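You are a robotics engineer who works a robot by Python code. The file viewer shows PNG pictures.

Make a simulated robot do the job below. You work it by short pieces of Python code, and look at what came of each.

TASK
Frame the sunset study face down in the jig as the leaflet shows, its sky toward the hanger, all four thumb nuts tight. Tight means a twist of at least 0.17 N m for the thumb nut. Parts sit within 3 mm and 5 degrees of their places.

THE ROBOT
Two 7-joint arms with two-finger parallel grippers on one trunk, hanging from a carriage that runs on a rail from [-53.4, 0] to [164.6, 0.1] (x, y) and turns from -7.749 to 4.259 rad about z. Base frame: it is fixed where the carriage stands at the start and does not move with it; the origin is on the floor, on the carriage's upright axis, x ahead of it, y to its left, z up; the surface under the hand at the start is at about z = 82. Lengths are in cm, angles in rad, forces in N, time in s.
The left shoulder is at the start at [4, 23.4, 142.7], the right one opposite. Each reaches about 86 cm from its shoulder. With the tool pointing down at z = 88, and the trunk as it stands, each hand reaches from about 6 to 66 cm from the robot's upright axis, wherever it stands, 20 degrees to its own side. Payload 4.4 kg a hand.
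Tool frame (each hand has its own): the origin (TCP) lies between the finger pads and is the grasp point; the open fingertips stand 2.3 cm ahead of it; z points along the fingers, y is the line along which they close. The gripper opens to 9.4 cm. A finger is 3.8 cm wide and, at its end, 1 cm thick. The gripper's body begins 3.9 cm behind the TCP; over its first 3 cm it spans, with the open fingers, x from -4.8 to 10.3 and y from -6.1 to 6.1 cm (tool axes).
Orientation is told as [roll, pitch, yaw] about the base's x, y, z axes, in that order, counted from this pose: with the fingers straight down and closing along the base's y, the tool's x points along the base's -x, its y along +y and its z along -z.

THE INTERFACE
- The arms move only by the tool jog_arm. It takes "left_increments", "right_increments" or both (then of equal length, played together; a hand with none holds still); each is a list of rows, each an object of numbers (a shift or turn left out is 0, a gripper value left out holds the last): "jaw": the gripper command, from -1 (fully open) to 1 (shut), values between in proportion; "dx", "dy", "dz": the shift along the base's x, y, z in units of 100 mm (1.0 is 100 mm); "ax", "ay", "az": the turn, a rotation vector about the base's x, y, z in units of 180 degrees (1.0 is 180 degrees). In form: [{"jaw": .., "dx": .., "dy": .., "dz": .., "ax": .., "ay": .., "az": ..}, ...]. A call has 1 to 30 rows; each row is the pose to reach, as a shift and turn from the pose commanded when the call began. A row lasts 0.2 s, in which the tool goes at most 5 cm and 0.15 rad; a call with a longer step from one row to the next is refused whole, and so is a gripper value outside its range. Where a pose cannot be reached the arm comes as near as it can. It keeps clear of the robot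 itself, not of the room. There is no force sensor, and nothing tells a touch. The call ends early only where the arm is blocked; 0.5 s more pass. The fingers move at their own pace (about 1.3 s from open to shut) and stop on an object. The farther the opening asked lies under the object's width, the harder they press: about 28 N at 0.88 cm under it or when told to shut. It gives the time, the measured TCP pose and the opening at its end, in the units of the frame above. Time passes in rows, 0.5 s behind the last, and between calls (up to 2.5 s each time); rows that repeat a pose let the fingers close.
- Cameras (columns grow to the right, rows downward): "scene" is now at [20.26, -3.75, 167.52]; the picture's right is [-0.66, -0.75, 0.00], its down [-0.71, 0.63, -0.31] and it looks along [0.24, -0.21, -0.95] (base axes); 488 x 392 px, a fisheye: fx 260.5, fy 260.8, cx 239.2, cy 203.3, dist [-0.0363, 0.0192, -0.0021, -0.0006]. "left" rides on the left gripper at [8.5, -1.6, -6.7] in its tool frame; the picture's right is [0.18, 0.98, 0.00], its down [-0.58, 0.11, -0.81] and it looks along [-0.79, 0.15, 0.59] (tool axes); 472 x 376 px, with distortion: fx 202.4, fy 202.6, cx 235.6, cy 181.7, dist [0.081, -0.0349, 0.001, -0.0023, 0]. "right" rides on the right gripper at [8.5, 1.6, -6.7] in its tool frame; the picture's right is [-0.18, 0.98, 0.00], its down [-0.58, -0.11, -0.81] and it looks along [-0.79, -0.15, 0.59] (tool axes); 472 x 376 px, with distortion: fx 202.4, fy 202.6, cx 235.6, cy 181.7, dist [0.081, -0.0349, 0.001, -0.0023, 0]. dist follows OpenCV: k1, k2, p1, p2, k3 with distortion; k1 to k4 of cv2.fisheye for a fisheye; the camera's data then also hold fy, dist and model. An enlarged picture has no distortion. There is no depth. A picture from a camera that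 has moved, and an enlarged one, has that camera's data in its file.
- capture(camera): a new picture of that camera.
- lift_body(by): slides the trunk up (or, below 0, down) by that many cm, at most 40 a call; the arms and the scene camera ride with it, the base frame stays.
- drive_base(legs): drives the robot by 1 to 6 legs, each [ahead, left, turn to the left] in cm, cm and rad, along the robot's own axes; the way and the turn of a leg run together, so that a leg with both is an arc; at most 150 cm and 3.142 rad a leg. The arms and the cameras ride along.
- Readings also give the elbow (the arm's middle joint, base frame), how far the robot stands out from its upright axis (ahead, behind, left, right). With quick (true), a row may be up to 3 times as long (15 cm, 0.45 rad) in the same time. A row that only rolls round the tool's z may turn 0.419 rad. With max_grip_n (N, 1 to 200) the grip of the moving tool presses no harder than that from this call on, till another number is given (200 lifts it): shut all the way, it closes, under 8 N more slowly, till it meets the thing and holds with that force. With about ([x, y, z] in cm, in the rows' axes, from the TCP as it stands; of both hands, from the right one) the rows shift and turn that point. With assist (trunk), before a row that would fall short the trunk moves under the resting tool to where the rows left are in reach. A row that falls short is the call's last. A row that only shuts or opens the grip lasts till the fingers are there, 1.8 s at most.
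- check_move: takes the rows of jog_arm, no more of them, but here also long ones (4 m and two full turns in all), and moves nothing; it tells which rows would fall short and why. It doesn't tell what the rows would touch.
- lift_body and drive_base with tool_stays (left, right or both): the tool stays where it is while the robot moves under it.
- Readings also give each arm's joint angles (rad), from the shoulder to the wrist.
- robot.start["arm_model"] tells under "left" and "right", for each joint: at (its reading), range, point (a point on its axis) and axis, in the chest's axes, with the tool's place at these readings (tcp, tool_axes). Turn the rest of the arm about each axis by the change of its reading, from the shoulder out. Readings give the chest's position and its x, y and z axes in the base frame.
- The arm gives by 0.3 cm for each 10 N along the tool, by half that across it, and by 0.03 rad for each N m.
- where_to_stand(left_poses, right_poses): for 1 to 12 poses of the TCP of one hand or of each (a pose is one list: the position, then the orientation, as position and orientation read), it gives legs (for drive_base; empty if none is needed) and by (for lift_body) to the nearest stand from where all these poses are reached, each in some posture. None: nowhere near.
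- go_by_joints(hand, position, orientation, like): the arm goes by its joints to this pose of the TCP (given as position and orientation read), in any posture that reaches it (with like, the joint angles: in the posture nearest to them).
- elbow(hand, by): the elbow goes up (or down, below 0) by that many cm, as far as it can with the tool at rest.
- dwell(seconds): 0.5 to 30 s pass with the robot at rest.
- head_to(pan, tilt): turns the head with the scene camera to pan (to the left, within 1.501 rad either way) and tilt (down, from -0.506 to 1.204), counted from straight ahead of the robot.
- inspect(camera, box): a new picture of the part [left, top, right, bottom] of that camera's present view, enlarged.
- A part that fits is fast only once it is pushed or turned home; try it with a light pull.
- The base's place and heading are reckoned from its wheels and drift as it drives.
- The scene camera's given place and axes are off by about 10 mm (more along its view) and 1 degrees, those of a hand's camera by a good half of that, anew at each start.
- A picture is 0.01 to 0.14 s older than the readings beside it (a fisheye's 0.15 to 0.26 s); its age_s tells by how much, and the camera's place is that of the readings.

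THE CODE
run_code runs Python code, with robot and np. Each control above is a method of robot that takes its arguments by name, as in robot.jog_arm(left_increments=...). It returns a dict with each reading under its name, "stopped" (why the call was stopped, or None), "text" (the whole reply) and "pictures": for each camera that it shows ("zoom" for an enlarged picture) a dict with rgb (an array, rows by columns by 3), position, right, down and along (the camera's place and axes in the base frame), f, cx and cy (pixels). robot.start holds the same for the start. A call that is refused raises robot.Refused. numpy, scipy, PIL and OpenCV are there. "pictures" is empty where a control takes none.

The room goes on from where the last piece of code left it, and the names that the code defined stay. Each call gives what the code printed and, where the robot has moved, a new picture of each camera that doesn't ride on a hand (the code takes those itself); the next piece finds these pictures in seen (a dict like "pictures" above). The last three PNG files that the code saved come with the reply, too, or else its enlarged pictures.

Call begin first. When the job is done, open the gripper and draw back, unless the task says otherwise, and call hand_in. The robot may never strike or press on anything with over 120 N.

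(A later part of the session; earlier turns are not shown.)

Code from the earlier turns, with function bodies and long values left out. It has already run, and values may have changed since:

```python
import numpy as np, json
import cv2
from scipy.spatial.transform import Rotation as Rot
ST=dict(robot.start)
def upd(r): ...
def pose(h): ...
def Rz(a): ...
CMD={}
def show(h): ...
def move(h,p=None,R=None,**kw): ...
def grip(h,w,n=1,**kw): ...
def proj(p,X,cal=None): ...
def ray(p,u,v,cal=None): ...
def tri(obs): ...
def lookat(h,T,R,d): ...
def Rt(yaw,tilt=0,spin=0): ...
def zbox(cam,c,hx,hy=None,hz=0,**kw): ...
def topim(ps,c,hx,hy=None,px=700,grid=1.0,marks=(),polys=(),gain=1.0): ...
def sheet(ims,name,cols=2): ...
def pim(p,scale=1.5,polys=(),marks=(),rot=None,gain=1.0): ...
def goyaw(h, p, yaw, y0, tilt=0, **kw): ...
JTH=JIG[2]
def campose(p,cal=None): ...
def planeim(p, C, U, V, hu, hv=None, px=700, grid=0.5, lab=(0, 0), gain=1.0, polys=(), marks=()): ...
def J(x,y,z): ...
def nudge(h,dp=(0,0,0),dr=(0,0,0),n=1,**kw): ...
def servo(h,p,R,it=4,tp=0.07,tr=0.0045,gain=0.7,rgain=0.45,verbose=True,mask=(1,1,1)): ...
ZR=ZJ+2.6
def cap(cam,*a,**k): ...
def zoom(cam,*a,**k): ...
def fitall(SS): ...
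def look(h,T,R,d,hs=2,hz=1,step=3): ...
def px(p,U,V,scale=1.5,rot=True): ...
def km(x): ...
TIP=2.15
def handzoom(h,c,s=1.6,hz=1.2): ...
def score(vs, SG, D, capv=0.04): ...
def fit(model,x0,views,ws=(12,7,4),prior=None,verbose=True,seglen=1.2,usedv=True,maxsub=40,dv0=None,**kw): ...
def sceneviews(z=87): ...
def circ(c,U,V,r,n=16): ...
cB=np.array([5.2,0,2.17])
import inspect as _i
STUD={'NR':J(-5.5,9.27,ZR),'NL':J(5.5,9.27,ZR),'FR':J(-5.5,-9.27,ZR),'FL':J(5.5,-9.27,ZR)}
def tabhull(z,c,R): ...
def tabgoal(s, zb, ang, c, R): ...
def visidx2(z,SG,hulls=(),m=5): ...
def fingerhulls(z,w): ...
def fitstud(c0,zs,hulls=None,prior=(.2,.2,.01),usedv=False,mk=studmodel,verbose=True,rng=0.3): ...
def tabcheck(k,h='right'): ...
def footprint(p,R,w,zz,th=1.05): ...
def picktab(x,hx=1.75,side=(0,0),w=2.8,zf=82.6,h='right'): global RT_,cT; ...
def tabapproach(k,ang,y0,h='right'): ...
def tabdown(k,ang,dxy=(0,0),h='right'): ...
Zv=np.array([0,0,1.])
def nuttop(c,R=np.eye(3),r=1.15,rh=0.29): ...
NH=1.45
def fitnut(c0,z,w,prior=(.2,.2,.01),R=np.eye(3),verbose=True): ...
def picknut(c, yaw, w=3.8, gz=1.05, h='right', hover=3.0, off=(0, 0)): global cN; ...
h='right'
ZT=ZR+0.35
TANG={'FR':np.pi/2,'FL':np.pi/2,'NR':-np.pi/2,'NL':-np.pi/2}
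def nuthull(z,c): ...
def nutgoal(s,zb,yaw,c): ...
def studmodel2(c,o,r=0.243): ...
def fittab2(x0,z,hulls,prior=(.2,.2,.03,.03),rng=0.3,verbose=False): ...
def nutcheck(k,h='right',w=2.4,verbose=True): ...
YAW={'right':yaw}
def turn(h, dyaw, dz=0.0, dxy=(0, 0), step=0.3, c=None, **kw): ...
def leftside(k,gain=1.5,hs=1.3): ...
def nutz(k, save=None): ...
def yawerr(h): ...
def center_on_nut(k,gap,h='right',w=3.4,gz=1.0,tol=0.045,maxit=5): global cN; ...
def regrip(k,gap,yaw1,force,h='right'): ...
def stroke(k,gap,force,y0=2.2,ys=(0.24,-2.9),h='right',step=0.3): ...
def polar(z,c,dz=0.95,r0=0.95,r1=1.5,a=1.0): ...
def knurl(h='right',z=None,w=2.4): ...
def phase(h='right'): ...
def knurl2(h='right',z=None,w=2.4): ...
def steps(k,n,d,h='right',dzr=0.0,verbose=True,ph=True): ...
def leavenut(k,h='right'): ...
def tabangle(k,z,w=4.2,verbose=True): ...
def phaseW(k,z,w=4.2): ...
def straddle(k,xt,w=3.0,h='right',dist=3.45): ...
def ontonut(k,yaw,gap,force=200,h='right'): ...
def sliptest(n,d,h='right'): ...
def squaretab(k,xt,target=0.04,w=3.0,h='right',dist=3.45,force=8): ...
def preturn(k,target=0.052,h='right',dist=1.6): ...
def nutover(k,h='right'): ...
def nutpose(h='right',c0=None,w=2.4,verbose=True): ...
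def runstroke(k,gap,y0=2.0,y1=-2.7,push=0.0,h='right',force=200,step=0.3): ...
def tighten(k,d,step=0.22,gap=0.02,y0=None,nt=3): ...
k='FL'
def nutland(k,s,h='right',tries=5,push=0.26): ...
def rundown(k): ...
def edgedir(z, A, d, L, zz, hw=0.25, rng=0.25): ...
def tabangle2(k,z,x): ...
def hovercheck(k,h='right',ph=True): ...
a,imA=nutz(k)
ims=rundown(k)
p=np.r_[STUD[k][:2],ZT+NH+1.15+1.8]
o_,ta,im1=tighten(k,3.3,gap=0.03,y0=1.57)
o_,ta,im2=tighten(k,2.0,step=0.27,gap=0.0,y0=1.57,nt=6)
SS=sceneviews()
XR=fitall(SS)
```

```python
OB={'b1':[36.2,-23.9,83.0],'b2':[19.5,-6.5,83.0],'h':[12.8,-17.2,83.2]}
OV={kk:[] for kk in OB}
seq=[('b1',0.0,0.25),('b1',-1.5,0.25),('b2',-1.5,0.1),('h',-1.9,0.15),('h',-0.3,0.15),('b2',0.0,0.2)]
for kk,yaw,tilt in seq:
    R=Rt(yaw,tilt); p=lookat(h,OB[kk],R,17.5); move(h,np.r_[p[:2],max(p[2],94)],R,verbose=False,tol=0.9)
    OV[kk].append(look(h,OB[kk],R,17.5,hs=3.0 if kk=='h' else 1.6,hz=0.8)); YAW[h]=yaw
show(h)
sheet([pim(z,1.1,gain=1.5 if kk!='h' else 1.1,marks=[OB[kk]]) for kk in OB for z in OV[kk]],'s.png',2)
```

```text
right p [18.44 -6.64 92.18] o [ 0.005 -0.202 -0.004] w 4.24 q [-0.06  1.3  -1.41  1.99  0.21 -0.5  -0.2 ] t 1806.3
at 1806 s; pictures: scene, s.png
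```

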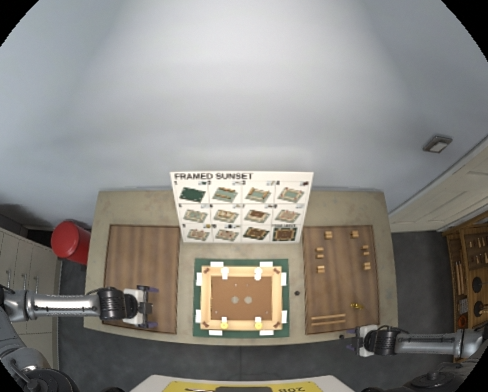

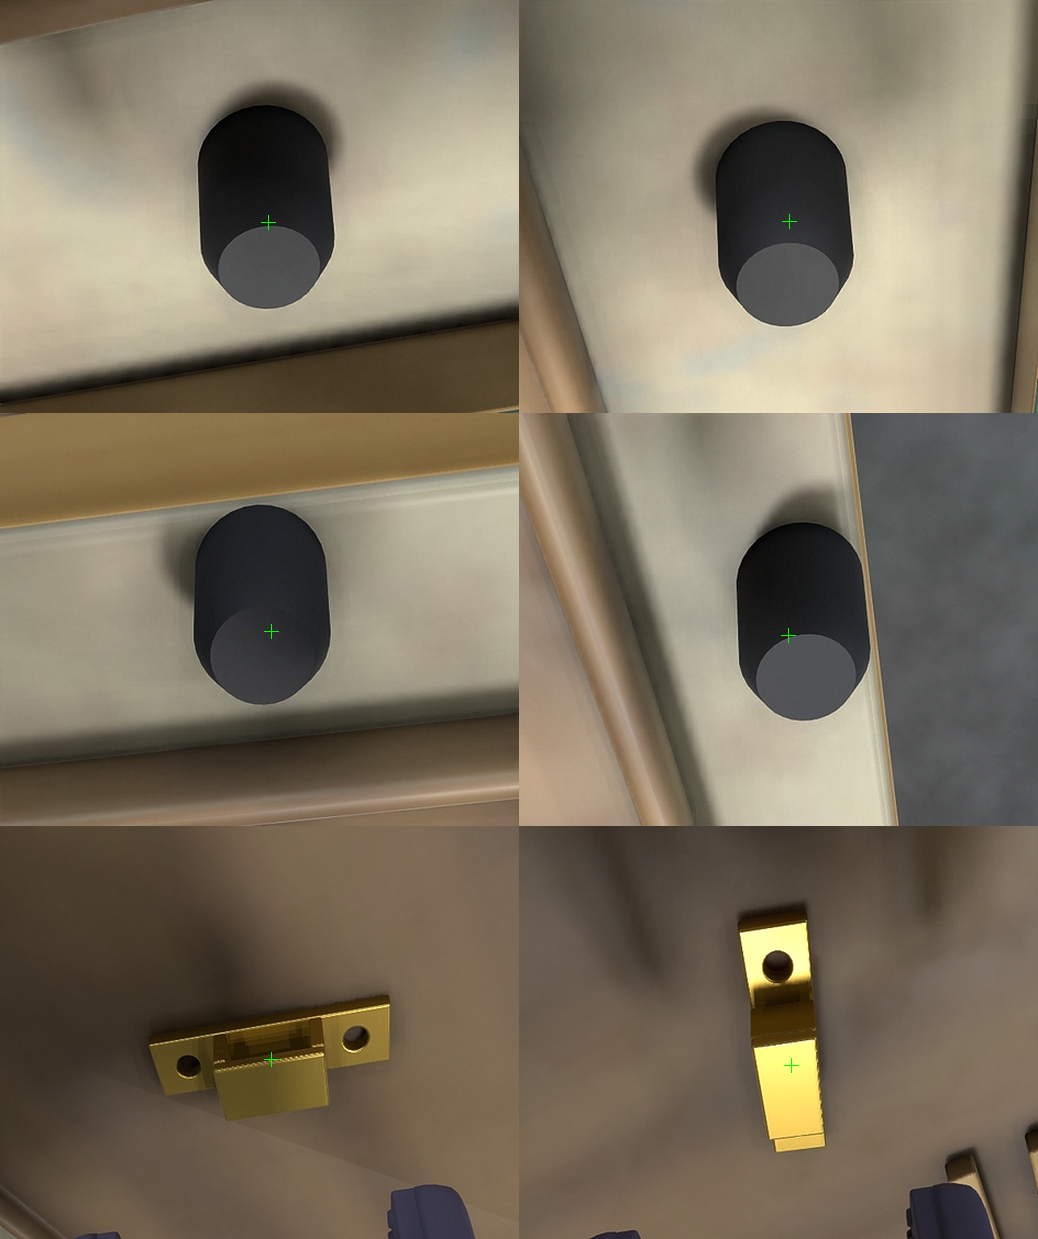

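```python
def bumpmodel(c,o,d=None,R=np.eye(3)):
    # c: centre of the top; d: top radius, radius, height, chamfer height
    rt,r,H_,ch=BD if d is None else d; c=np.array(c,float); Z=R[:,2]
    v=c-o; v=v-(v@Z)*Z; v/=np.linalg.norm(v); U=np.cross(v,Z)
    S=list(circ(c,R[:,0],R[:,1],rt,16)); hh=np.linspace(ch+0.15,H_-0.1,4)
    for s in(-1,1): S+=[[c+s*r*U-a*Z,c+s*r*U-b*Z] for a,b in zip(hh[:-1],hh[1:])]
    P=[c-H_*Z-r*np.cos(t)*v+r*np.sin(t)*U for t in np.linspace(-1.3,1.3,9)]; S+=[[P[i],P[i+1]] for i in range(8)]
    return np.array(S)
pts={'b1':[(269,266),(788-519,284)],'b2':[(262,657-413),(806-519,677-413)]}
BP={}; ims=[]
for kk in ('b1','b2'):
    X,er=tri([px(z,*q,scale=1.1,rot=False) for z,q in zip(OV[kk],pts[kk])]); print(kk,X.round(2),er)
    os_=[campose(z)[0] for z in OV[kk]]; m=lambda x:np.concatenate([bumpmodel(x[:3],o,np.r_[x[3:6],0.4]) for o in os_])
    vs=[(z,list(range(i*30,i*30+30))) for i,z in enumerate(OV[kk])]
    x=fit(m,np.r_[X,0.65,0.88,X[2]-82.13],vs,ws=(10,5,3),prior=[.2,.2,.2,.1,.1,.2],seglen=0.3,thr=1.5); BP[kk]=x
    ims+=[pim(z,1.1,gain=1.5,polys=m(x)[i]) for z,i in vs]
P1=[px(OV['h'][0],*q,scale=1.1,rot=False) for q in ((188,1066-826),(355,1038-826),(215,1073-826),(325,1057-826),(328,1105-826),(226,1119-826))]
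P2=[px(OV['h'][1],*q,scale=1.1,rot=False) for q in ((777-519,966-826),(754-519,1044-826),(816-519,1039-826),(822-519,1135-826),(769-519,1140-826))]
for a,b in ((0,0),(2,2),(3,3),(4,4),(5,1)): print(a,b,tri([P1[a],P2[b]]))
sheet(ims,'s.png'); sheet([pim(z,2,gain=1.1) for z in OV['h']],'s2.png')
```

```text
b1 [ 36.1  -23.94  83.87] [0.054, 0.054]
fit n 59 med 0.11 p90 0.3 [ 36.082 -23.96   83.904   0.608   0.8     1.706]
b2 [19.41 -6.29 83.86] [0.026, 0.026]
fit n 53 med 0.08 p90 0.35 [19.415 -6.298 83.874  0.612  0.804  1.716]
0 0 (array([ 10.84127557, -16.54571416,  82.87197293]), [0.015, 0.015])
2 2 (array([ 11.8398543 , -16.19962749,  84.21776859]), [0.004, 0.004])
3 3 (array([ 14.13956581, -17.0903196 ,  84.20631364]), [0.013, 0.013])
4 4 (array([ 13.68686114, -18.2901692 ,  84.16885046]), [0.008, 0.008])
5 1 (array([ 11.3737425 , -17.41399986,  84.14404505]), [0.009, 0.009])
at 1806 s; pictures: s.png, s2.png
```

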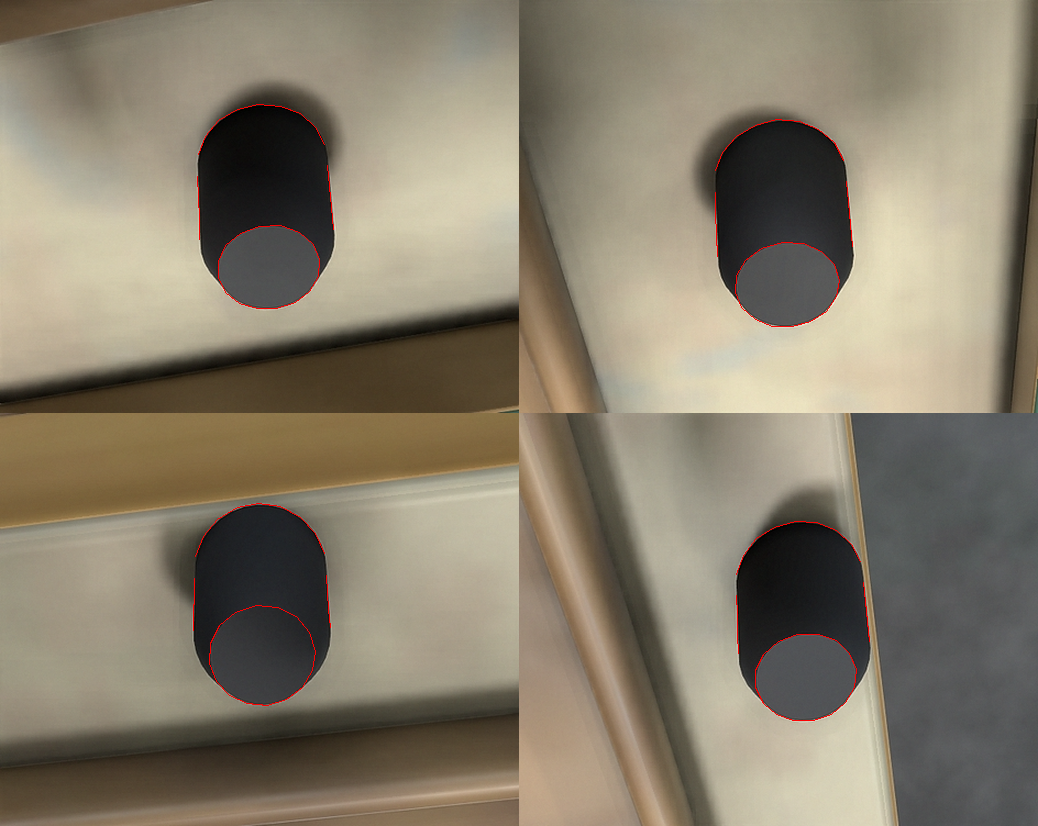

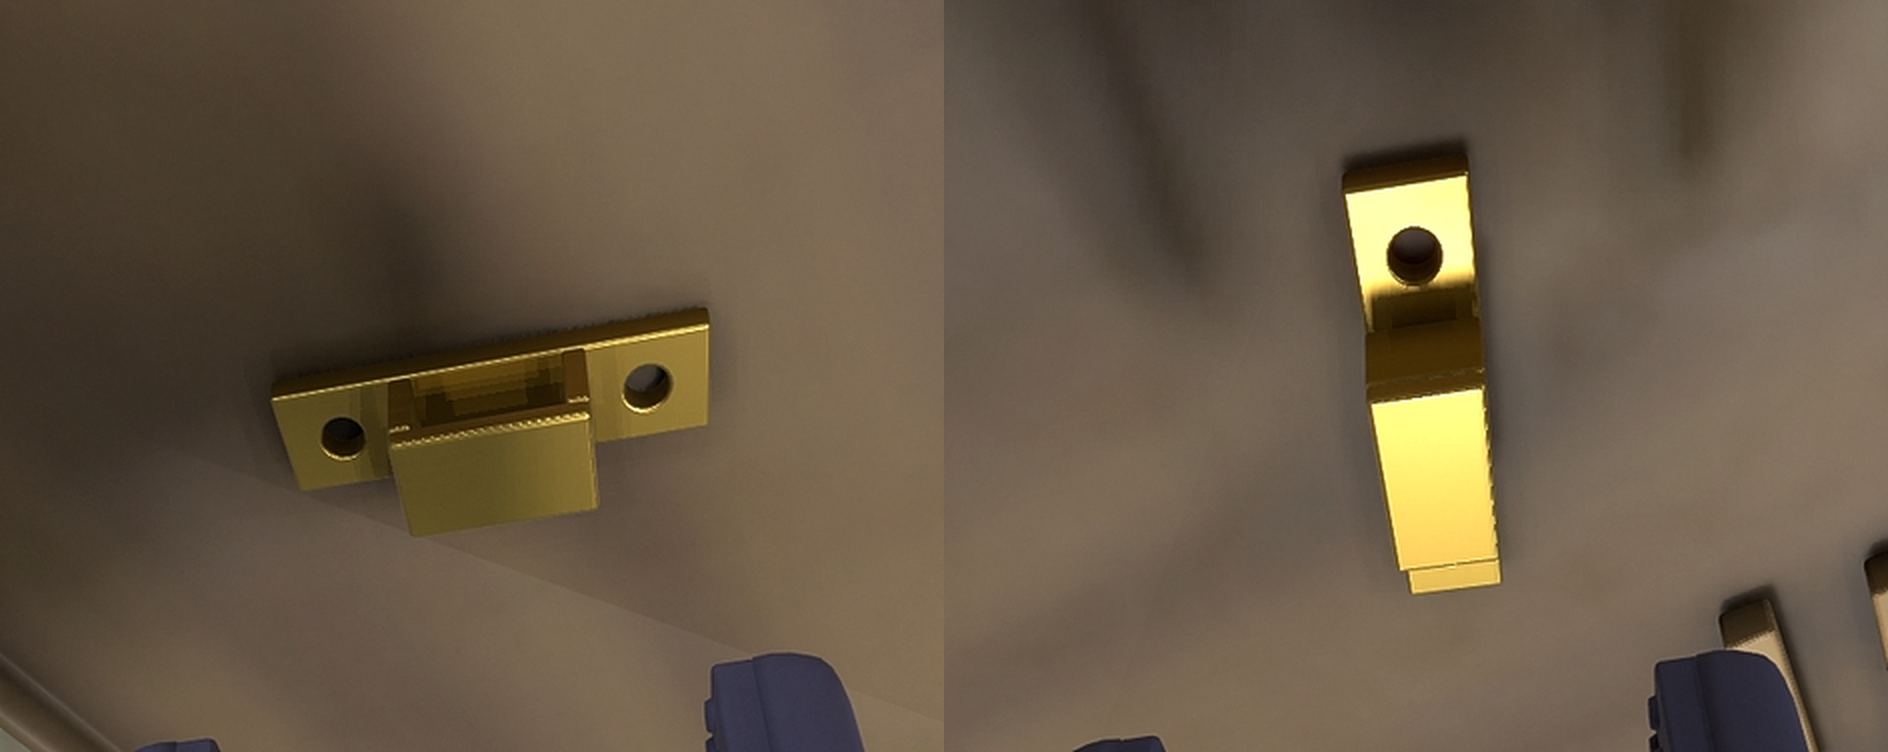

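```python
BD=[0.61,0.802,1.71,0.4]
def fitbump(c0,z,w,verbose=True,tilt=False):
    o,Q=z['tcp']; oc=campose(z)[0]; H_=fingerhulls(z,w)
    m=lambda x:bumpmodel(x[:3],oc,R=Rot.from_rotvec(Q[:,1]*x[3]).as_matrix()); x0=np.r_[c0,0]; SG=m(x0)
    g=np.arange(-0.4,0.401,0.025); D_=np.array([[a,b,0] for a in g for b in g]); sc=score([(z,visidx2(z,SG,H_))],SG,D_); x0[:3]+=D_[np.argmax(sc)]
    vs=[(z,visidx2(z,m(x0),H_))]
    x=fit(m,x0,vs,ws=(8,5,3),prior=(.2,.2,.01,0.2 if tilt else 1e-4),usedv=False,seglen=0.3,verbose=verbose,thr=1.2)
    return x,pim(z,1.5,gain=1.6,polys=m(x)[vs[0][1]])
def pickbump(c,yaw,w=2.7,gz=1.15,h='right',hover=3.2,off=(0,0),force=10):
    global cB
    R=Rt(yaw); p=np.r_[c[:2]+np.array(off),c[2]-gz+TIP]
    move(h,np.r_[CMD[h][0][:2],95],verbose=False,tol=0.9); grip(h,w,n=1); goyaw(h,np.r_[p[:2],94],yaw,YAW[h],verbose=False,tol=0.9); YAW[h]=yaw
    move(h,p+[0,0,hover],R,verbose=False,tol=0.9); servo(h,p+[0,0,hover],R,verbose=False)
    z=zbox(h,c-[0,0,0.8],1.3,1.3,1.0); x,im0=fitbump(c,z,w); print('seen',(x[:3]-c).round(2))
    p[:2]=(x[:2]+c[:2])/2+off
    nudge(h,[0,0,-hover+1.4],n=3); servo(h,p+[0,0,1.4],R,it=2,verbose=False); nudge(h,[0,0,p[2]-pose(h)[0][2]],n=3)
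    for i in range(5):
        z=handzoom(h,[0,0,TIP-gz+0.7],1.2,0.9); x,im1=fitbump(c,z,w,verbose=False); o,Q=z['tcp']; ct=Q.T@(x[:3]-o)+Q.T@np.r_[np.array(off),0]; print('in hand',ct.round(2))
        if abs(ct[0])<0.2 and abs(ct[1])<0.08: break
        nudge(h,Q@[ct[0]*0.5,ct[1]*0.6,0])
    grip(h,0,n=1,max_grip_n=force); upd(robot.dwell(seconds=0.5)); show(h); z1=pose(h)[0][2]
    z=handzoom(h,[0,0,TIP-gz+0.7],1.2,0.9); x,im2=fitbump(x[:3],z,1.6); o,Q=z['tcp']; cB=Q.T@(x[:3]-o); print('held',cB.round(3),'z by pose',round(z1-c[2],2))
    nudge(h,[0,0,4],n=5)
    z=handzoom(h,[0,0,TIP-gz+0.7],1.2,0.9); o,Q=z['tcp']; x,im3=fitbump(o+Q@cB,z,1.6,tilt=True); print('lifted',(Q.T@(x[:3]-o)).round(3),round(x[3],3),ST[h+'_grip_width'])
    return [im0,im1,im2,im3]
c=np.r_[BP['b1'][:2],83.86]
ims=pickbump(c,0.0); sheet(ims,'s0.png')
if 1.3<ST['right_grip_width']<1.7:
    move(h,[36,-23,96],verbose=False,tol=0.9); move(h,[62,-19,96],Rt(0,0.8),verbose=False,tol=0.9); upd(robot.dwell(seconds=0.5))
    o2,Q2=pose(h); z2=zbox('left',o2+Q2@(cB+[0,0,1.0]),1.3,1.3,1.2); pim(z2,1.5,rot=True,gain=2.2).save('s.png')
    move(h,[60,-19,96],Rt(0,0),verbose=False,tol=0.9); show(h)
```

```text
right grip 2.75 None
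fit n 29 med 0.71 p90 1.1 [ 36.167 -24.028  83.87    0.   ]
seen [ 0.08 -0.07  0.01]
in hand [0.14 0.1  0.88]
in hand [ 0.07 -0.01  0.82]
right grip 1.52 None
right p [ 36.12 -24.04  84.83] o [ 0.003  0.002 -0.004] w 1.52 q [ 0.29  0.69 -1.41  1.7   0.44 -1.1  -0.35] t 1817.5
fit n 9 med 0.19 p90 0.35 [ 35.968 -24.012  83.846   0.   ]
held [0.048 0.01  0.907] z by pose 0.97
fit n 14 med 0.08 p90 0.16 [ 36.038 -23.978  87.926   0.003]
lifted [0.042 0.011 0.908] 0.003 1.52
right p [ 59.86 -19.09  96.22] o [0.006 0.003 0.   ] w 1.52 q [ 0.28  0.2  -1.44  1.84  0.32 -1.67 -0.1 ] t 1824.6
at 1825 s; pictures: scene, s0.png, s.png
```

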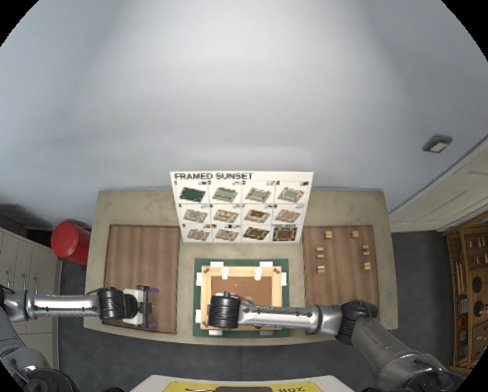

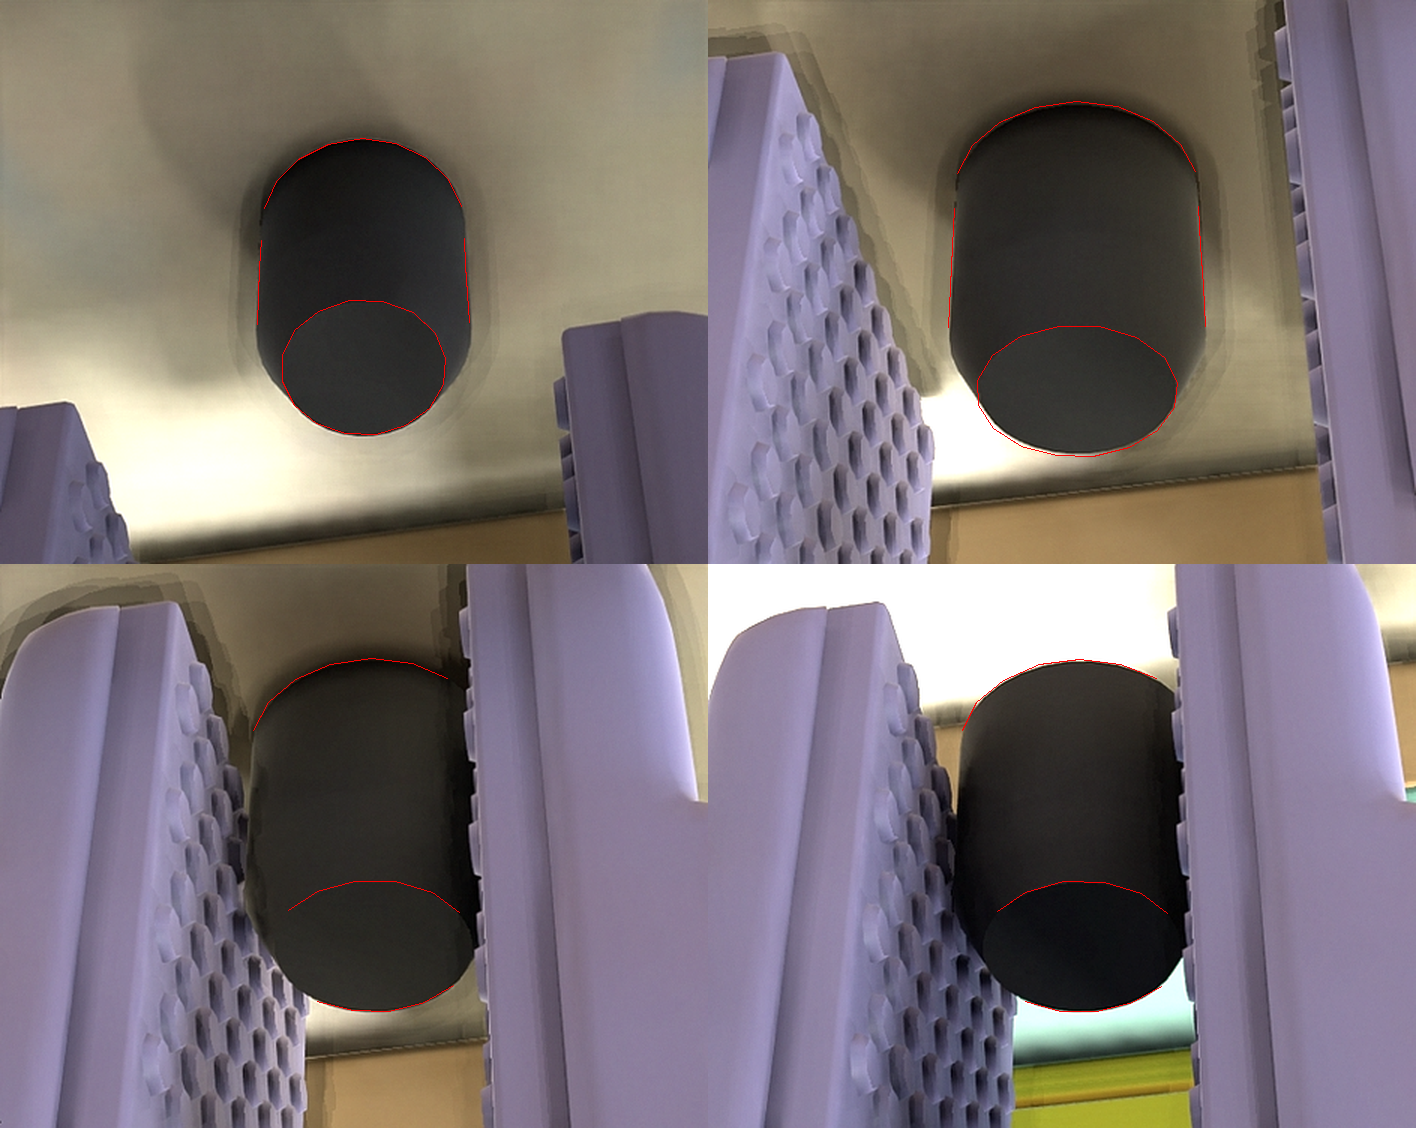

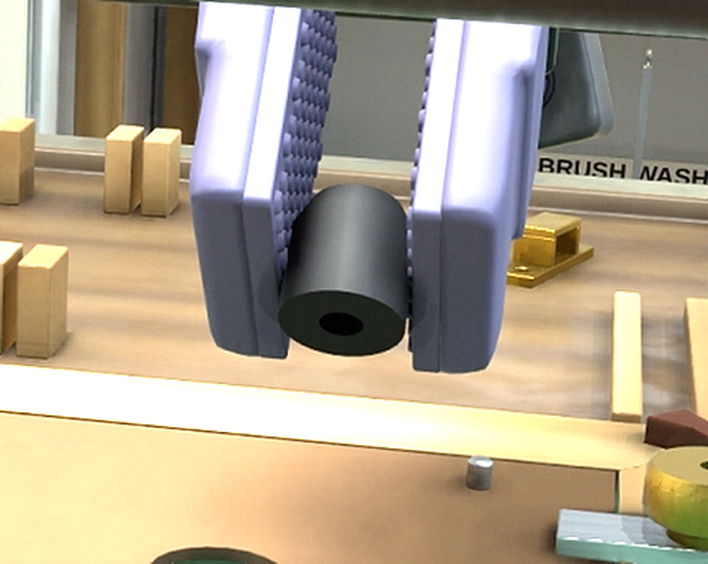

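```python
cB=np.array([0.02,0.01,0.93])
PIN={'L':J(8.17,4.72,ZR),'R':J(-8.39,4.72,ZR),'HL':J(1.9,-4.62,ZR),'HR':J(-2.1,-4.62,ZR)}
def bumpgoal(s,zb,yaw=0.0):
    Q=Rt(yaw); return np.r_[s[:2],zb+BD[2]]-Q@cB,Q
k='L'; p,R=bumpgoal(PIN[k],ZR+1.9)
move(h,np.r_[p[:2],95],R,verbose=False,tol=0.9); move(h,p,R,step=1.0,verbose=False,tol=0.9); servo(h,p,R)
zr=zbox(h,PIN[k]+[0,0,0.9],0.9,0.9,1.0); zl=zbox('left',PIN[k]+[0,0,1.2],1.0,1.0,1.3)
def vplane(z,c,hu=1.6,hv=1.3,z0=1.0,gain=1.4,**kw):
    o,_=campose(z); d=c-o; d[2]=0; d/=np.linalg.norm(d); U=np.cross(d,[0,0,1])
    return planeim(z,c+[0,0,z0],U,[0,0,1],hu,hv,px=700,grid=0.2,lab=(0,z0),gain=gain,**kw)
sheet([pim(zr,1.5,gain=1.3,marks=[PIN[k],PIN[k]+[0,0,0.6]]),vplane(zl,PIN[k])],'s.png')
```

```text
right at [ 63.8  -17.8   91.04] err [0.03 0.18 0.03] [-0.005  0.007 -0.   ] bias [ 0.08  0.26 -0.16]
at 1829 s; pictures: scene, s.png
```

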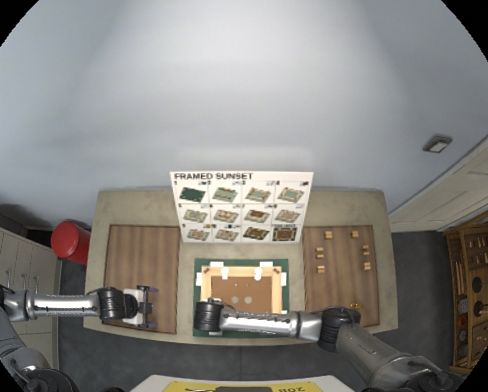

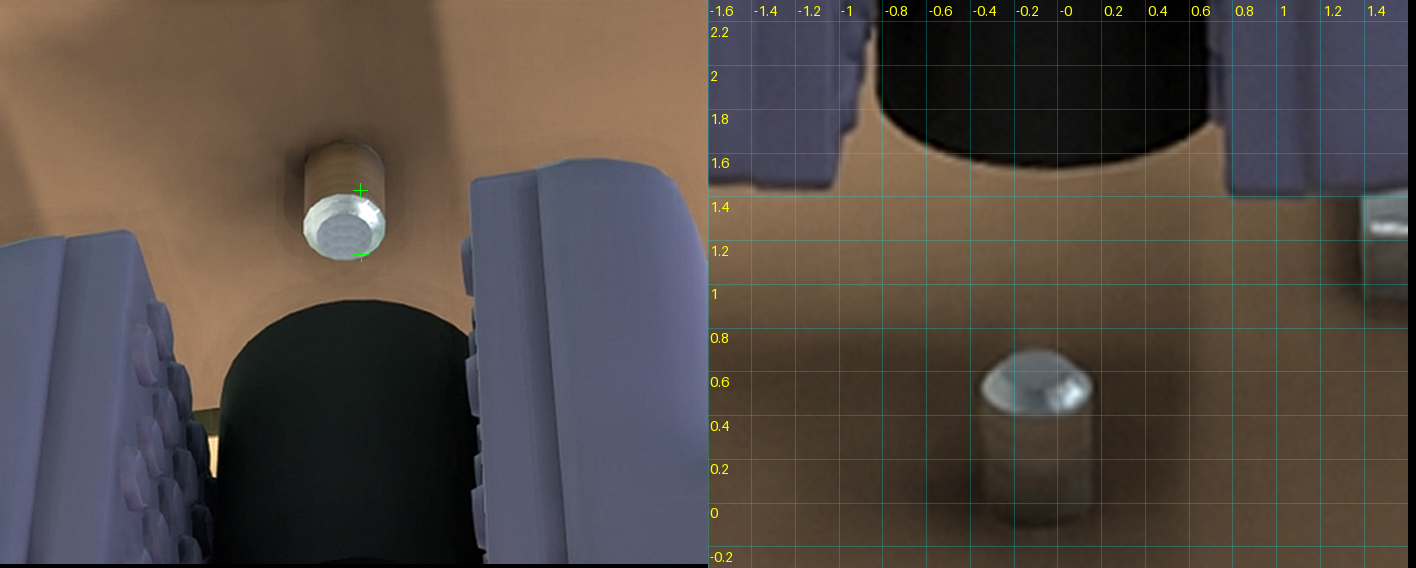

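```python
def pinmodel(c,o,r=0.25):
    c=np.array(c,float); d=c-o; d[2]=0; d/=np.linalg.norm(d); U=np.cross(d,[0,0,1]); S=[]
    for s in(-1,1): S+=[[c+s*r*U+a*Zv,c+s*r*U+b*Zv] for a,b in ((0.03,0.25),(0.25,0.47))]
    P=[c-r*np.cos(t)*d+r*np.sin(t)*U for t in np.linspace(-1.35,1.35,7)]; S+=[[P[i],P[i+1]] for i in range(6)]
    P=[c+0.5*Zv-r*np.cos(t)*d+r*np.sin(t)*U for t in np.linspace(-1.35,1.35,7)]; S+=[[P[i],P[i+1]] for i in range(6)]
    return np.array(S)
def arcmodel(c,o,r=0.802):
    c=np.array(c,float); d=c-o; d[2]=0; d/=np.linalg.norm(d); U=np.cross(d,[0,0,1])
    P=[c-r*np.cos(t)*d+r*np.sin(t)*U for t in np.linspace(-1.15,1.15,11)]; return np.array([[P[i],P[i+1]] for i in range(10)])
def fitpt(z,mk,c0,axes,hulls=(),rng=0.3,thr=0.8):
    o=campose(z)[0]; A_=np.array(axes,float); c0=np.array(c0,float); m=lambda x:mk(c0+x@A_,o); SG=m(np.zeros(2))
    g=np.arange(-rng,rng+.001,0.015); X=np.array([[a,b] for a in g for b in g]); idx=visidx2(z,SG,hulls)
    if len(idx)<3: return None,SG[:0]
    sc=score([(z,idx)],SG,X@A_); sc=sc/sc.max()-0.003*((X/0.07)**2).sum(1); x=X[np.argmax(sc)]
    idx=visidx2(z,m(x),hulls)
    if len(idx)<3: return None,SG[:0]
    x=fit(m,x,[(z,idx)],ws=(3,2.5),prior=(.05,.05),usedv=False,seglen=0.3,verbose=False,thr=thr)
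    return c0+x@A_,m(x)[idx]
def cylhull(b,r,H_): return np.concatenate([circ(b+[0,0,d],np.array([1.,0,0]),np.array([0,1.,0]),r,24)[:,0] for d in (0,H_)])
XY=[[1,0,0],[0,1,0]]; YZ=[[0,1,0],[0,0,1]]
def bumpcheck(k,h='right',verbose=True):
    zr=handzoom(h,cB+[0.5,0,2.0],1.0,0.8); o,Q=zr['tcp']; Br=o+Q@(cB+[0,0,BD[2]])
    Pr,Sr=fitpt(zr,pinmodel,PIN[k],XY,[cylhull(Br,0.8,1.4)]+fingerhulls(zr,1.52))
    zl=zbox('left',PIN[k]+[0,0,0.8],1.0,1.0,1.0)
    Bl,Sb=fitpt(zl,arcmodel,Br,YZ); Pl,Sl=fitpt(zl,pinmodel,PIN[k],YZ,[cylhull(Bl,0.8,1.4)])
    A_=np.zeros((3,3)); b=np.zeros(3)
    for z,P_,B_ in ((zr,Pr,Br),(zl,Pl,Bl)):
        if P_ is None: continue
        u=P_-campose(z)[0]; u/=np.linalg.norm(u); M=np.eye(3)-np.outer(u,u); A_+=M; b+=M@(P_-B_)
    w=0.02; A_+=w*np.eye(3); b+=w*(PIN[k]-Br)
    d=np.linalg.solve(A_,b); e=d+[0,0,0.6]
    if verbose: print('e',e.round(3),' right',None if Pr is None else (Pr-Br).round(2),' left',None if Pl is None else (Pl-Bl).round(2))
    return e,[pim(zr,1.5,gain=1.3,polys=Sr),pim(zl,1.5,gain=1.6,rot=True,polys=np.concatenate([Sb,Sl]))],Pr
e,ims,Pr=bumpcheck(k); PIN[k]=(PIN[k]+2*Pr)/3
nudge(h,[e[0],e[1],e[2]+0.45],n=3); e,ims2,Pr=bumpcheck(k)
sheet(ims+ims2,'s.png')
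```

```text
e [-0.122 -0.057 -1.362]  right [-0.18 -0.05 -1.88]  left [-0.04 -0.05 -1.92]
e [-0.062  0.05  -0.181]  right None  left [-0.03  0.05 -0.76]
at 1830 s; pictures: scene, s.png
```

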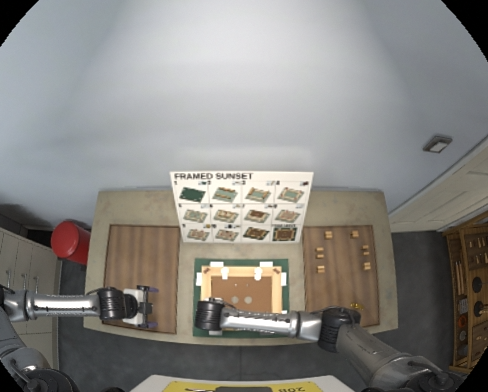

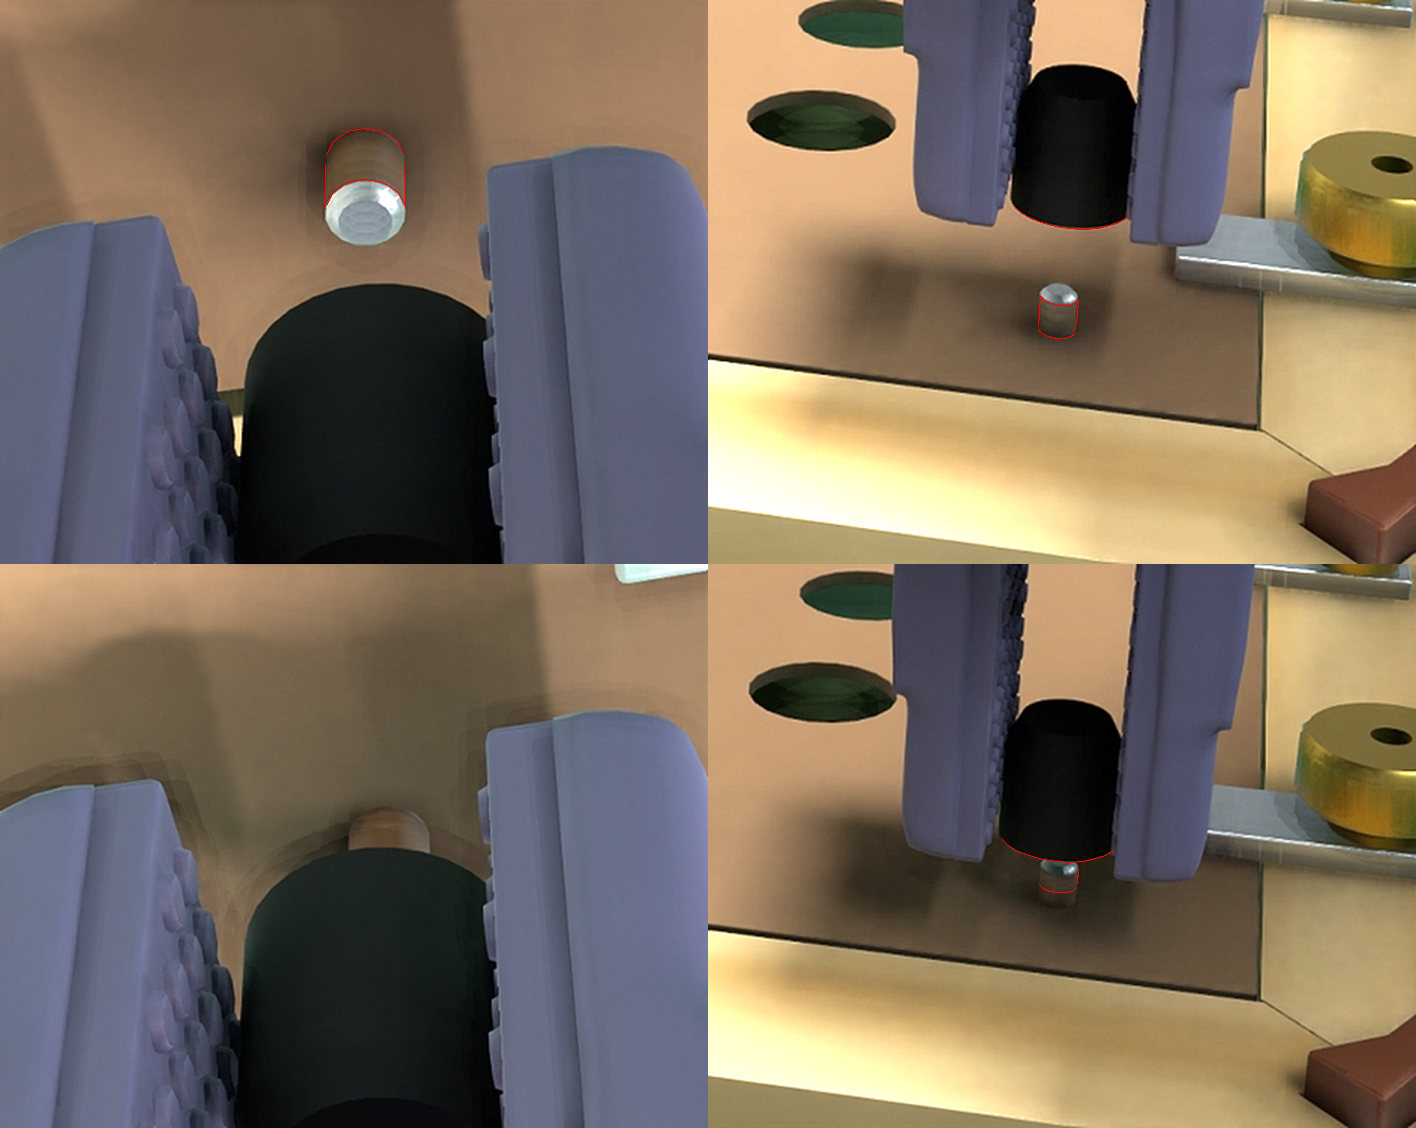

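```python
REF={}
def lefttrack(box,ref=None,rows=(290,370)):
    z=zoom('left',box)
    if ref is not None:
        g=lambda p:cv2.GaussianBlur(np.asarray(p['rgb']).astype(np.float32).mean(2),(0,0),1.0)
        a,b=g(ref)[rows[0]:rows[1]],g(z)[rows[0]:rows[1]]; a=cv2.Laplacian(a,cv2.CV_32F); b=cv2.Laplacian(b,cv2.CV_32F)
        r=cv2.matchTemplate(b,a[10:-10,10:-10],cv2.TM_CCOEFF_NORMED); v,u=np.unravel_index(np.argmax(r),r.shape); sh=(u-10,v-10)
        rgb=z['rgb']; z=dict(ref); z['rgb']=rgb; z['cx']=ref['cx']+sh[0]; z['cy']=ref['cy']+sh[1]; z['sh']=(sh,round(float(r.max()),2))
    return z
def leftbox(c,hx,hz):
    b=cap('left'); q=proj(b,np.array([np.array(c)+[a*hx,bb*hx,d*hz] for a in(-1,1) for bb in(-1,1) for d in(-1,1)])); ce=(q.min(0)+q.max(0))/2; w=max(60,*(q.max(0)-q.min(0))*[1,472/376]); hh=w*376/472
    return [float(v) for v in (ce[0]-w/2,ce[1]-hh/2,ce[0]+w/2,ce[1]+hh/2)]
def reftab(z,kt,x0,hull):
    xn=np.r_[x0[:2],ZT]; return fittab2(x0,z,hull+[cylhull(xn,1.3,1.45)],prior=(.2,.2,.005,.003),rng=0.25)
def bumpref(k,kt,h='right'):
    c=(PIN[k]+STUD[kt]+Rz(TANG[kt])@[2.3,0,0])/2+[0,0,0.5]
    zr=zbox(h,c,2.2,2.0,0.6); o,Q=zr['tcp']; Br=o+Q@(cB+[0,0,BD[2]]); HH=[cylhull(Br,0.8,1.4)]+fingerhulls(zr,1.52)
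    Pr,Sr=fitpt(zr,pinmodel,PIN[k],XY,HH); xt,St=reftab(zr,kt,np.r_[STUD[kt][:2],ZT,TANG[kt]+JTH],HH)
    box=leftbox(PIN[k]+[0,0,0.3],1.0,1.0); zl=lefttrack(box); Pl,Sl=fitpt(zl,pinmodel,PIN[k],YZ)
    REF[k]=dict(kt=kt,c=c,xt=xt,off=Pr-xt[:3],box=box,zl=zl,Pl=Pl); print('pin',Pr.round(2),Pl.round(2))
    return [pim(zr,1.5,gain=1.3,polys=np.concatenate([Sr,St])),pim(zl,1.5,gain=1.6,rot=True,polys=Sl)]
def fuse(obs,prior):
    A_=0.02*np.eye(3); b=0.02*np.array(prior)
    for z,P_,B_ in obs:
        u=P_-campose(z)[0]; u/=np.linalg.norm(u); M=np.eye(3)-np.outer(u,u); A_+=M; b+=M@(P_-B_)
    return np.linalg.solve(A_,b)
def bumpcheck(k,h='right',verbose=True):
    r=REF[k]; zr=zbox(h,r['c'],2.2,2.0,0.6); o,Q=zr['tcp']; Br=o+Q@(cB+[0,0,BD[2]]); HH=[cylhull(Br,0.8,1.4)]+fingerhulls(zr,1.52)
    xt,St=reftab(zr,r['kt'],r['xt'],HH); Pr=xt[:3]+r['off']
    zl=lefttrack(r['box'],r['zl'],rows=(5,110)); Pl=r['Pl']; Bl,Sb=fitpt(zl,arcmodel,Br+(Pl-Pr),YZ)
    e=fuse([(zr,Pr,Br),(zl,Pl,Bl)],Pr-Br)+[0,0,0.6]
    if verbose: print('e',e.round(3),' right',(Pr-Br).round(2),' left',(Pl-Bl).round(2),zl['sh'])
    return e,[pim(zr,1.5,gain=1.3,polys=np.concatenate([St,pinmodel(Pr,campose(zr)[0])[4:10]])),pim(zl,1.5,gain=1.6,rot=True,polys=np.concatenate([Sb,pinmodel(Pl,campose(zl)[0])[:10]]))]
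STUD['NL']=np.r_[61.05,-13.25,ZR]
nudge(h,[0,0,1.0],n=2); ims=bumpref(k,'NL'); e,_=bumpcheck(k)
nudge(h,[e[0],e[1],e[2]+0.25],n=4); e,ims2=bumpcheck(k); sheet(ims+ims2,'s.png')
```

```text
pin [ 63.64 -17.77  86.53] [ 63.71 -17.69  86.49]
e [-0.034  0.029 -1.486]  right [-0.11  0.04 -1.98]  left [-0.11  0.03 -2.13] ((np.int64(0), np.int64(0)), 0.99)
e [-0.386  0.061  0.103]  right [-0.2  -0.02 -0.71]  left [-0.2   0.12 -0.4 ] ((np.int64(0), np.int64(0)), 0.98)
at 1832 s; pictures: scene, s.png
```

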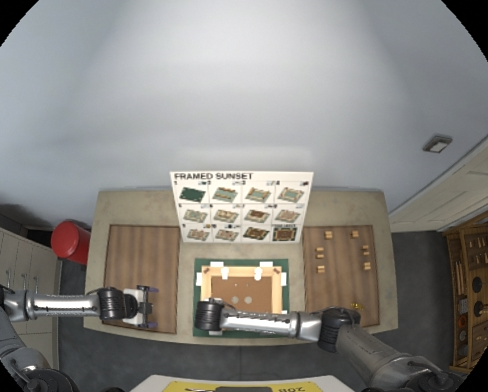

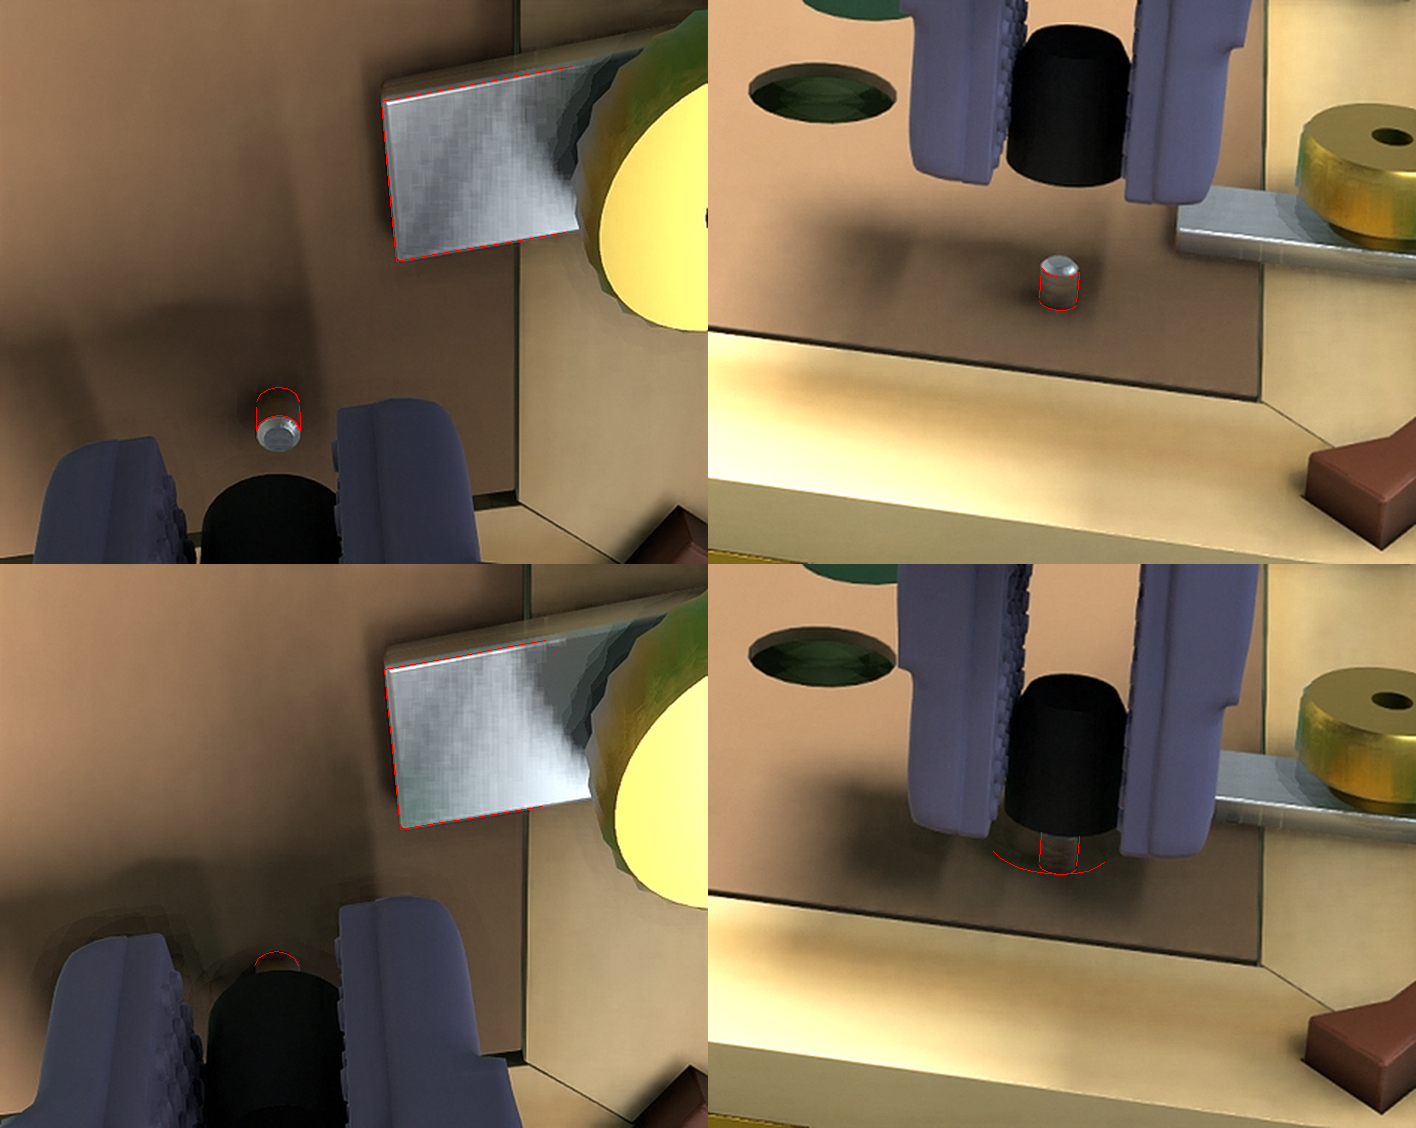

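```python
def tmatch(ref,z,P,rng=70):
    q=proj(ref,P); l,t=np.maximum(np.floor(q.min(0)).astype(int),0); r_,b_=np.ceil(q.max(0)).astype(int)
    f=lambda p:cv2.GaussianBlur(np.asarray(p['rgb']).astype(np.float32),(0,0),0.8)
    T=f(ref)[t:b_,l:r_]; res=cv2.matchTemplate(f(z),T,cv2.TM_CCOEFF_NORMED); v,u=np.unravel_index(np.argmax(res),res.shape)
    sub=lambda a,b,c:0.5*(a-c)/(a-2*b+c-1e-12)
    du=sub(*res[v,u-1:u+2]) if 0<u<res.shape[1]-1 else 0; dv=sub(*res[v-1:v+2,u]) if 0<v<res.shape[0]-1 else 0
    return np.array([u+du-l,v+dv-t]),float(res.max())
def hitx(p,u,v,x):
    o,d=ray(p,u,v); return o+d*(x-o[0])/d[0]
r=REF[k]; B0,Sb=fitpt(r['zl'],arcmodel,r['Pl']+[0,0,2.13],YZ); r['Bl']=B0; print(B0-r['Pl'])
def bumpcheck(k,h='right',verbose=True):
    r=REF[k]; zr=zbox(h,r['c'],2.2,2.0,0.6); o,Q=zr['tcp']; Br=o+Q@(cB+[0,0,BD[2]]); HH=[cylhull(Br,0.8,1.4)]+fingerhulls(zr,1.52)
    xt,St=reftab(zr,r['kt'],r['xt'],HH); Pr=xt[:3]+r['off']
    zl=lefttrack(r['box'],r['zl'],rows=(5,110)); Pl=r['Pl']
    sh,qq=tmatch(r['zl'],zl,np.array([r['Bl']+[0,a,b] for a in (-1.5,1.5) for b in (0.2,2.0)])); Bl=hitx(zl,*(proj(r['zl'],r['Bl'])+sh),r['Bl'][0])
    e=fuse([(zr,Pr,Br),(zl,Pl,Bl)],Pr-Br)+[0,0,0.6]
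    if verbose: print('e',e.round(3),' right',(Pr-Br).round(2),' left',(Pl-Bl).round(2),'match',round(qq,2))
    return e,[pim(zr,1.5,gain=1.3,polys=np.concatenate([St,pinmodel(Pr,campose(zr)[0])[4:10]])),pim(zl,1.5,gain=1.6,rot=True,polys=np.concatenate([arcmodel(Bl,campose(zl)[0]),pinmodel(Pl,campose(zl)[0])[:10]]))]
for i in range(6):
    e,ims=bumpcheck(k)
    if np.hypot(*e[:2])<0.05: break
    nudge(h,[e[0]*0.6,e[1]*0.6,(e[2]+0.22)*0.5])
sheet(ims,'s.png')
```

```text
[ 0.         -0.03350315  2.07908852]
e [-0.076 -0.031 -0.264]  right [-0.2  -0.02 -0.71]  left [ 0.   -0.02 -0.83] match 0.99
e [-0.004 -0.055 -0.252]  right [ 0.02 -0.05 -0.88]  left [ 0.   -0.07 -0.85] match 0.99
e [-0.105 -0.077 -0.231]  right [-0.22 -0.06 -0.7 ]  left [ 0.   -0.07 -0.78] match 0.99
e [-0.01   0.038 -0.23 ]  right [-0.09  0.05 -0.74]  left [ 0.    0.04 -0.83] match 0.99
at 1833 s; pictures: scene, s.png
```

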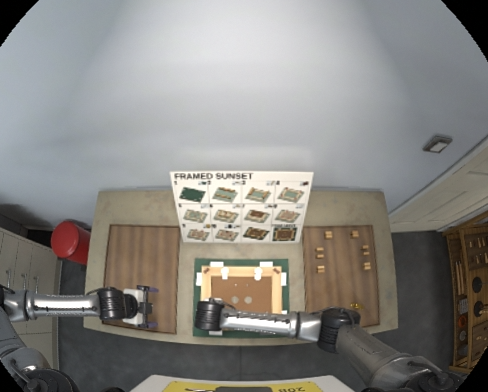

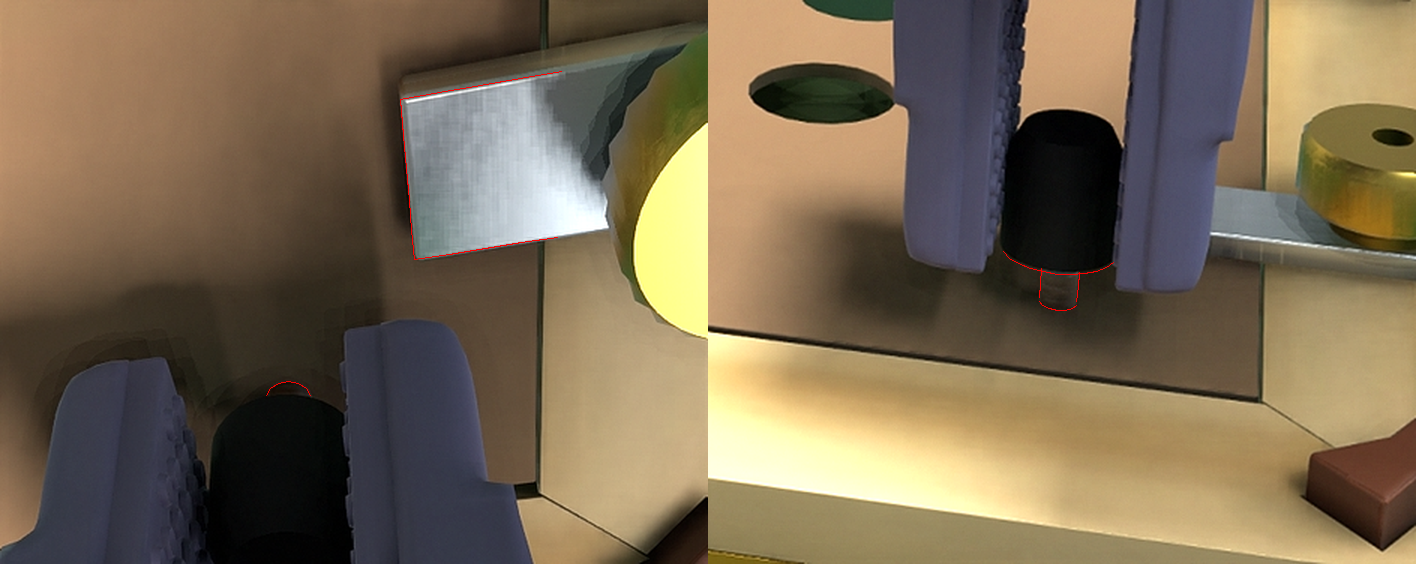

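```python
def bumpinhand(h='right'):
    z=handzoom(h,cB+[0,0,0.8],1.2,0.9); o,Q=z['tcp']; x,im=fitbump(o+Q@cB,z,1.52,verbose=False,tilt=True); print('  in hand',(Q.T@(x[:3]-o)).round(2),'tilt',round(x[3],3),ST[h+'_grip_width']); return x,im
bumpinhand()
nudge(h,[0,0.02,e[2]-0.25],n=4); e,ims=bumpcheck(k); x,im=bumpinhand(); sheet(ims+[im],'s.png')
```

```text
in hand [0.01 0.01 0.93] tilt 0.0 1.52
e [ 0.048 -0.023  0.342]  right [ 0.04 -0.01 -0.26]  left [ 0.   -0.04 -0.28] match 0.97
  in hand [0.02 0.01 0.93] tilt -0.0 1.52
at 1834 s; pictures: scene, s.png
```

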